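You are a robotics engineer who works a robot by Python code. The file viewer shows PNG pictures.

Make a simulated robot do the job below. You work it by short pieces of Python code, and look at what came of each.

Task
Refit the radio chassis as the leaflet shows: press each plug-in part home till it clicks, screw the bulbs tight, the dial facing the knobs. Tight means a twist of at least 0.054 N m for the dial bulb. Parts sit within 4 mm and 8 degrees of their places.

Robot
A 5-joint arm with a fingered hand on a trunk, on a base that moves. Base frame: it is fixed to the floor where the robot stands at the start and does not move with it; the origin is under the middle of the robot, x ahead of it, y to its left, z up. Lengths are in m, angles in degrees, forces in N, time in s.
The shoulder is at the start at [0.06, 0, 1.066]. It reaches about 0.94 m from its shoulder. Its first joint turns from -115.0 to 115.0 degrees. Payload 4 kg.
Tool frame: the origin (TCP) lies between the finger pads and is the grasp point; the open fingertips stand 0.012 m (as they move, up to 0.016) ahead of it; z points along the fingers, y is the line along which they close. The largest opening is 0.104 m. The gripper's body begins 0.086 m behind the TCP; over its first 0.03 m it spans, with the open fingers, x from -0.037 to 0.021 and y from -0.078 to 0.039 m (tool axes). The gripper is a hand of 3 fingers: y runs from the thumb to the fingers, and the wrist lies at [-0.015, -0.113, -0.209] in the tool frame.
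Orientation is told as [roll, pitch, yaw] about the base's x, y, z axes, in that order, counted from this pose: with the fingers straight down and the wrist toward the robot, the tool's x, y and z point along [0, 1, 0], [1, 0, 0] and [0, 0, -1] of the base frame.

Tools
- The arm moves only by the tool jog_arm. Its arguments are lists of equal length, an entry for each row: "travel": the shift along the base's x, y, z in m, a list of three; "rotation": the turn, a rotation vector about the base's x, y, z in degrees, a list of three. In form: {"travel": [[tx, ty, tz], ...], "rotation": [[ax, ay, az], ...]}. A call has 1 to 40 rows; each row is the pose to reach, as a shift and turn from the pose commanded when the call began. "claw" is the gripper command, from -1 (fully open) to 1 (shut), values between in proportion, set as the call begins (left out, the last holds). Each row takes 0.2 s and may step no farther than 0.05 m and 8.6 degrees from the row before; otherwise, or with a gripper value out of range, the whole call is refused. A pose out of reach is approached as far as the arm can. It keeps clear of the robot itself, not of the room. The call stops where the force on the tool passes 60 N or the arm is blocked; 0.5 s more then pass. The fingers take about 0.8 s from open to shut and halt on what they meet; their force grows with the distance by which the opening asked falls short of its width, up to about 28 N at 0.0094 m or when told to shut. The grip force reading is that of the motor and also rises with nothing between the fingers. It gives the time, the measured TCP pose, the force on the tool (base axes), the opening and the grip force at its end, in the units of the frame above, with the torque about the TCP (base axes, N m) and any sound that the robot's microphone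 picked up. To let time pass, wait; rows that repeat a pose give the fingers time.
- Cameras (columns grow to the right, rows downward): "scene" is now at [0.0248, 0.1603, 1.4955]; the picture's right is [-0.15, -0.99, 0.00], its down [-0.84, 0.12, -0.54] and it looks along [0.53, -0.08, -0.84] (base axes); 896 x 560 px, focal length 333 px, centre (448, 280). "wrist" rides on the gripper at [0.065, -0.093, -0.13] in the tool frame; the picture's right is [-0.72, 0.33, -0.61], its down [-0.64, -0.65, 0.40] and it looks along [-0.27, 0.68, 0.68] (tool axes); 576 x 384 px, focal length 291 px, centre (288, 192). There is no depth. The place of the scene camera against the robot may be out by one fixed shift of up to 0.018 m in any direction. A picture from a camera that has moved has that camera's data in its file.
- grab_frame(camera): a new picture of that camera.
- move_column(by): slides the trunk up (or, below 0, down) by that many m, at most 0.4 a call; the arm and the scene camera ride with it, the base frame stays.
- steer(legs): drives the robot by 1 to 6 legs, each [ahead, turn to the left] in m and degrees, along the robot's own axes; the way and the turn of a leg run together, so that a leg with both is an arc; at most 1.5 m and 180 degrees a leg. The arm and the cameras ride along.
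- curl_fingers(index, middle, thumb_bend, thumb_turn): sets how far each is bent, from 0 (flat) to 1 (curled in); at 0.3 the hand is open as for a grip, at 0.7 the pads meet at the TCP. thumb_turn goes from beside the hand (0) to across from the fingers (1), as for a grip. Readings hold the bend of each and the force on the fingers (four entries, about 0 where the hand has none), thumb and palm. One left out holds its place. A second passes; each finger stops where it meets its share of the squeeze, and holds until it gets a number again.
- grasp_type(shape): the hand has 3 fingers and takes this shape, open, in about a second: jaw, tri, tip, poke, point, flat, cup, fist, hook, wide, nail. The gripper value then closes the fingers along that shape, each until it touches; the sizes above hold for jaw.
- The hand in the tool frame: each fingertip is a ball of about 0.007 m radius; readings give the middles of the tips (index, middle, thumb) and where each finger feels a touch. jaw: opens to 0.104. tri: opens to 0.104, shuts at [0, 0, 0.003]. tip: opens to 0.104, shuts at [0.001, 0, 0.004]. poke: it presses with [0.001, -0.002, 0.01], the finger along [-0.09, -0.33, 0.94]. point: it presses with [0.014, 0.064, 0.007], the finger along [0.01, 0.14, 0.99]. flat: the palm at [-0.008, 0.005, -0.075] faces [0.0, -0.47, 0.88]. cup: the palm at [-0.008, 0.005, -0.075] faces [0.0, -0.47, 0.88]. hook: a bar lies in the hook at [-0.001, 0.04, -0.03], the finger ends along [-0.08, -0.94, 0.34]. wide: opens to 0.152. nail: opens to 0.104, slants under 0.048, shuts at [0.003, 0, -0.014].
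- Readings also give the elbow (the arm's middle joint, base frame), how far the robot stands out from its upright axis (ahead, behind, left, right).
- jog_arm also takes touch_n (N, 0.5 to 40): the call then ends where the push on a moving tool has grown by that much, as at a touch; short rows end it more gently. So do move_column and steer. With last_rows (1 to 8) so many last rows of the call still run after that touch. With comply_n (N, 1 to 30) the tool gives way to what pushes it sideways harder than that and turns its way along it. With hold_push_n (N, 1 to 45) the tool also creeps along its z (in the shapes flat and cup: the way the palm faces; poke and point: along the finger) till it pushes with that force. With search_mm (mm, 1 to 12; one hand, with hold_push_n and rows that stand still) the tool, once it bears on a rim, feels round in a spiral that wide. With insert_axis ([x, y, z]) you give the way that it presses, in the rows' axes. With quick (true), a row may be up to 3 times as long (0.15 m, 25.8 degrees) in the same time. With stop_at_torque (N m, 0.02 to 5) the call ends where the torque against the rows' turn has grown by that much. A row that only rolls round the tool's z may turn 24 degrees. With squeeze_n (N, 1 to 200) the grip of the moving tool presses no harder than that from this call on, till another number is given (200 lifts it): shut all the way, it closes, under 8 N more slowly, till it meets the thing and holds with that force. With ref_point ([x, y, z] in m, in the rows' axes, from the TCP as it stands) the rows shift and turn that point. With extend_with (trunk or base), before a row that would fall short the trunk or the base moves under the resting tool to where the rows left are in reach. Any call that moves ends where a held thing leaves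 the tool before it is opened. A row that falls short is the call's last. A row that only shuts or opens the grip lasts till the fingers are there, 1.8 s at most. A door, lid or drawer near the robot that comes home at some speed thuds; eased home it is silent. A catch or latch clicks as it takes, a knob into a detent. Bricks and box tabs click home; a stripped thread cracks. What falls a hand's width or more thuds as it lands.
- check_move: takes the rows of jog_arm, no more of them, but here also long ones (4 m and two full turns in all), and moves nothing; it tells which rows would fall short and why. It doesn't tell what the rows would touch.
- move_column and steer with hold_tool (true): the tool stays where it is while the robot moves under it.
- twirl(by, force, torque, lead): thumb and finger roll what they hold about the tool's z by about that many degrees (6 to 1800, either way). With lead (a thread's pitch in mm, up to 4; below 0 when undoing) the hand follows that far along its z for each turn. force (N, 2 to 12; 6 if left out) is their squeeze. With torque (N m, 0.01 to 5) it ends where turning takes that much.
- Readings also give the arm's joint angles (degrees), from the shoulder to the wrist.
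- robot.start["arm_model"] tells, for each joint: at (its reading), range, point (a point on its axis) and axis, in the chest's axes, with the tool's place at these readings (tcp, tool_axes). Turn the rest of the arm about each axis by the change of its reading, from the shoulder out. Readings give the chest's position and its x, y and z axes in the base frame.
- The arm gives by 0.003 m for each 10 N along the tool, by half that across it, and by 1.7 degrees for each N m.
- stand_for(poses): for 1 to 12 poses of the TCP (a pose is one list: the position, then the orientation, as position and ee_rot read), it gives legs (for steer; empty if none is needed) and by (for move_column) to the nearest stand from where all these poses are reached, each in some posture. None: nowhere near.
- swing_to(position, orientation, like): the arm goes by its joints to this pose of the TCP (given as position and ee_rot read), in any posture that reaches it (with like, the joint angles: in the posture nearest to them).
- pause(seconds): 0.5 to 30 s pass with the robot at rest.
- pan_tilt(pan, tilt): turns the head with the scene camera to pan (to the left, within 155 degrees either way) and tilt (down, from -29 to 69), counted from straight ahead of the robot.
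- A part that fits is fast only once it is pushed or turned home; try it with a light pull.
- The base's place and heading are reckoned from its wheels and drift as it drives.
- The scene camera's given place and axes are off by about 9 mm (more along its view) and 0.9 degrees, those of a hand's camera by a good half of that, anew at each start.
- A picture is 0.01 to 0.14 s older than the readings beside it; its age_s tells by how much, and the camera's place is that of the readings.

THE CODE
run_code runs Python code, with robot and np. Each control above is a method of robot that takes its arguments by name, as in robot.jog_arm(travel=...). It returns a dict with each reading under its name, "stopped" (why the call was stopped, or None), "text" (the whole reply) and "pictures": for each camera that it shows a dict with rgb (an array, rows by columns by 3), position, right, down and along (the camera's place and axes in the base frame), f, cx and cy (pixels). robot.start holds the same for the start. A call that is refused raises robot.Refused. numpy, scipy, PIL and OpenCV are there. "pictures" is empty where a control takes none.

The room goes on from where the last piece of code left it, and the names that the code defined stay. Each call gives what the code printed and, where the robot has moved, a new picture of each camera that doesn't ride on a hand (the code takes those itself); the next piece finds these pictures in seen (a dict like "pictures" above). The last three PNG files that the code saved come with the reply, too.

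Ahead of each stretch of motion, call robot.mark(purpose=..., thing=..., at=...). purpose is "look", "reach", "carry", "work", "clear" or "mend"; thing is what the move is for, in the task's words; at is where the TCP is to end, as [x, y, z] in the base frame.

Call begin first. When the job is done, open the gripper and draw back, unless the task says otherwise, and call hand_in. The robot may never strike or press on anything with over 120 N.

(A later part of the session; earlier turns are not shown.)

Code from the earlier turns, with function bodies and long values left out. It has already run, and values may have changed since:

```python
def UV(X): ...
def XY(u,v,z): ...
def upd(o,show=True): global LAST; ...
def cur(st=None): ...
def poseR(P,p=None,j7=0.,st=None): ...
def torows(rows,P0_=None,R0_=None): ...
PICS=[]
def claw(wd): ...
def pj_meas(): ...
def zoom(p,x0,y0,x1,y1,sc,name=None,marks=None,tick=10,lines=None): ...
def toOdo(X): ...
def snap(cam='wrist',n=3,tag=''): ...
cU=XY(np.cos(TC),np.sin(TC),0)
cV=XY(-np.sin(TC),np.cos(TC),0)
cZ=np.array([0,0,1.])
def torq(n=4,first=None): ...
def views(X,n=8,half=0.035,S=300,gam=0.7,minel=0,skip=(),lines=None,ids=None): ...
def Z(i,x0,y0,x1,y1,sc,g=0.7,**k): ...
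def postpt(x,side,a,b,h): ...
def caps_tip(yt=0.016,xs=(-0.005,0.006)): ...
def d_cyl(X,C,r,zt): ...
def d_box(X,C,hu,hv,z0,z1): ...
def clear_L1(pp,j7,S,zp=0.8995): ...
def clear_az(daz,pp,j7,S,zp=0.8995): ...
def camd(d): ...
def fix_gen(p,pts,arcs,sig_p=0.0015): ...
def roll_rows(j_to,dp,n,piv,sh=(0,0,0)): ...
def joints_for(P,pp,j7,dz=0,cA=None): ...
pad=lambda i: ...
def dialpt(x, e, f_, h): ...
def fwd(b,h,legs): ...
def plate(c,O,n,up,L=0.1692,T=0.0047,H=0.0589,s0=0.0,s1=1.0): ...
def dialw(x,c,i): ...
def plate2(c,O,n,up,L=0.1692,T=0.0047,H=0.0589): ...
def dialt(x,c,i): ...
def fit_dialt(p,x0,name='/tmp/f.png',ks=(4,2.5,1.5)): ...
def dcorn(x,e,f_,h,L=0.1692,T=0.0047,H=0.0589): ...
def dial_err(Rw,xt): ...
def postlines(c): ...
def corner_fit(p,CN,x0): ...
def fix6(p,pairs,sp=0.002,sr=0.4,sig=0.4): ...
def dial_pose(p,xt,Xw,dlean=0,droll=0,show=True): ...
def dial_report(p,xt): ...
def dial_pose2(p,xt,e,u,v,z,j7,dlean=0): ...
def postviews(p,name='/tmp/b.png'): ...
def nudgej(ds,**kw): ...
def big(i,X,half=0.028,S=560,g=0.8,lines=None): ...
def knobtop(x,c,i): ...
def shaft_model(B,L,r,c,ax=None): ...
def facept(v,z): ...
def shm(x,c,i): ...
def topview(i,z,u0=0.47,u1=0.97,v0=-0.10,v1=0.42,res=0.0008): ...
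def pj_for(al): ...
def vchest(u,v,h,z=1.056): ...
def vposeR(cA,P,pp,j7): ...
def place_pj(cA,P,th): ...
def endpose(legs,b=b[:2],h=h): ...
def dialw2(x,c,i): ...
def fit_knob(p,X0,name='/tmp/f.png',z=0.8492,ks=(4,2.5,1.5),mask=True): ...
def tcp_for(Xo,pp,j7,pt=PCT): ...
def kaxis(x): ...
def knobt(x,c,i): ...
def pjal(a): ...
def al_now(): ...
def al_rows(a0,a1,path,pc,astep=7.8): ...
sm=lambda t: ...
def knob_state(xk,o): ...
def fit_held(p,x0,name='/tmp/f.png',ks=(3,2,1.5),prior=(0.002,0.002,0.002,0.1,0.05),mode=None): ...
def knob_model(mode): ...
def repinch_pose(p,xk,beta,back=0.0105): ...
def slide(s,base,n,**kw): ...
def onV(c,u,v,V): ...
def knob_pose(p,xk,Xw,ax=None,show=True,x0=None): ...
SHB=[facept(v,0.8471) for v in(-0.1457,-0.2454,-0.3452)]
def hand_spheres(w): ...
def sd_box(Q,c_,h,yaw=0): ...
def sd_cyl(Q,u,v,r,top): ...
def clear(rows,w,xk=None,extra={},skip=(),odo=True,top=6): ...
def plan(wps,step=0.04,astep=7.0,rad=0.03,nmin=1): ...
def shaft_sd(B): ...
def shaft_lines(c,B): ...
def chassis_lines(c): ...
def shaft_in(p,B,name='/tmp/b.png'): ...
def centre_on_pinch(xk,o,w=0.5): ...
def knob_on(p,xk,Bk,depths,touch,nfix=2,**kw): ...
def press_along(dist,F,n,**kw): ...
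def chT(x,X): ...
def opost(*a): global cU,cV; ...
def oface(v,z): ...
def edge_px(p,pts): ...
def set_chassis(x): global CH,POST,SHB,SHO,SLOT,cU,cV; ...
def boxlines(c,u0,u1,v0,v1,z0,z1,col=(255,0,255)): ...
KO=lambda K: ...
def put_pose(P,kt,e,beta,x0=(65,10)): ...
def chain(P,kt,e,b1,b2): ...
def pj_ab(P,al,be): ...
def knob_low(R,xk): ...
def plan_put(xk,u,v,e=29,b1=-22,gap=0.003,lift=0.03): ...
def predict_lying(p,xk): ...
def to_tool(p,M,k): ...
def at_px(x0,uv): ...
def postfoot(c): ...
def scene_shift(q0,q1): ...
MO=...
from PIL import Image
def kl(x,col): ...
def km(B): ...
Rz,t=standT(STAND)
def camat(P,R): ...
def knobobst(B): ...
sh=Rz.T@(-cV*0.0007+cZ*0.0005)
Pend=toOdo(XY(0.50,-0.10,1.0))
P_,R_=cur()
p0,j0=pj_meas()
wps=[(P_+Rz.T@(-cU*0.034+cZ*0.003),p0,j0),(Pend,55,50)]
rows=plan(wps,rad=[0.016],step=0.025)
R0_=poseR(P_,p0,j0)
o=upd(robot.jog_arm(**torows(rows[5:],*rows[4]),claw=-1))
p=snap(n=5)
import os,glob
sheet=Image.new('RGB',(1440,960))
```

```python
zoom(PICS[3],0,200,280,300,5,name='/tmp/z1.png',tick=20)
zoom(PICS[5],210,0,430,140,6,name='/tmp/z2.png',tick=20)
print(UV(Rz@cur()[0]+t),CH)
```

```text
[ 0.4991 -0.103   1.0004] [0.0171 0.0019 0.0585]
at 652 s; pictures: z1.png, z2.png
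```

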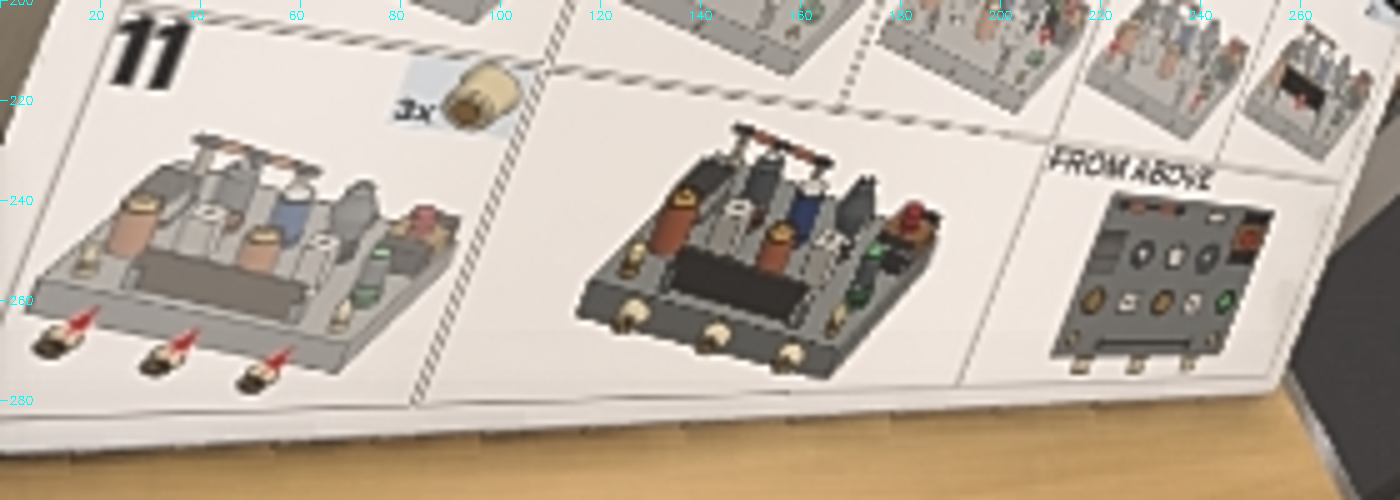

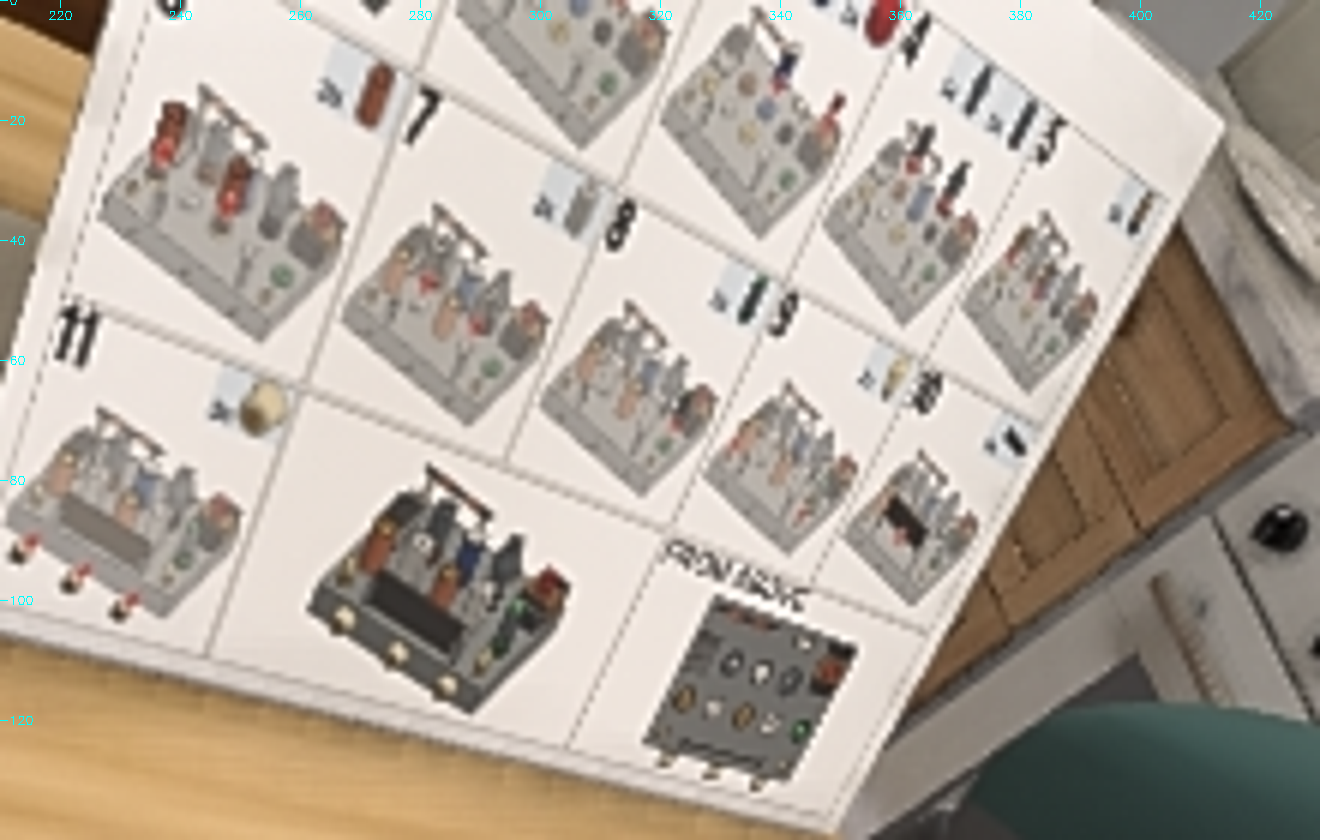

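Request:
hand_in()

```text
Handed in.
```

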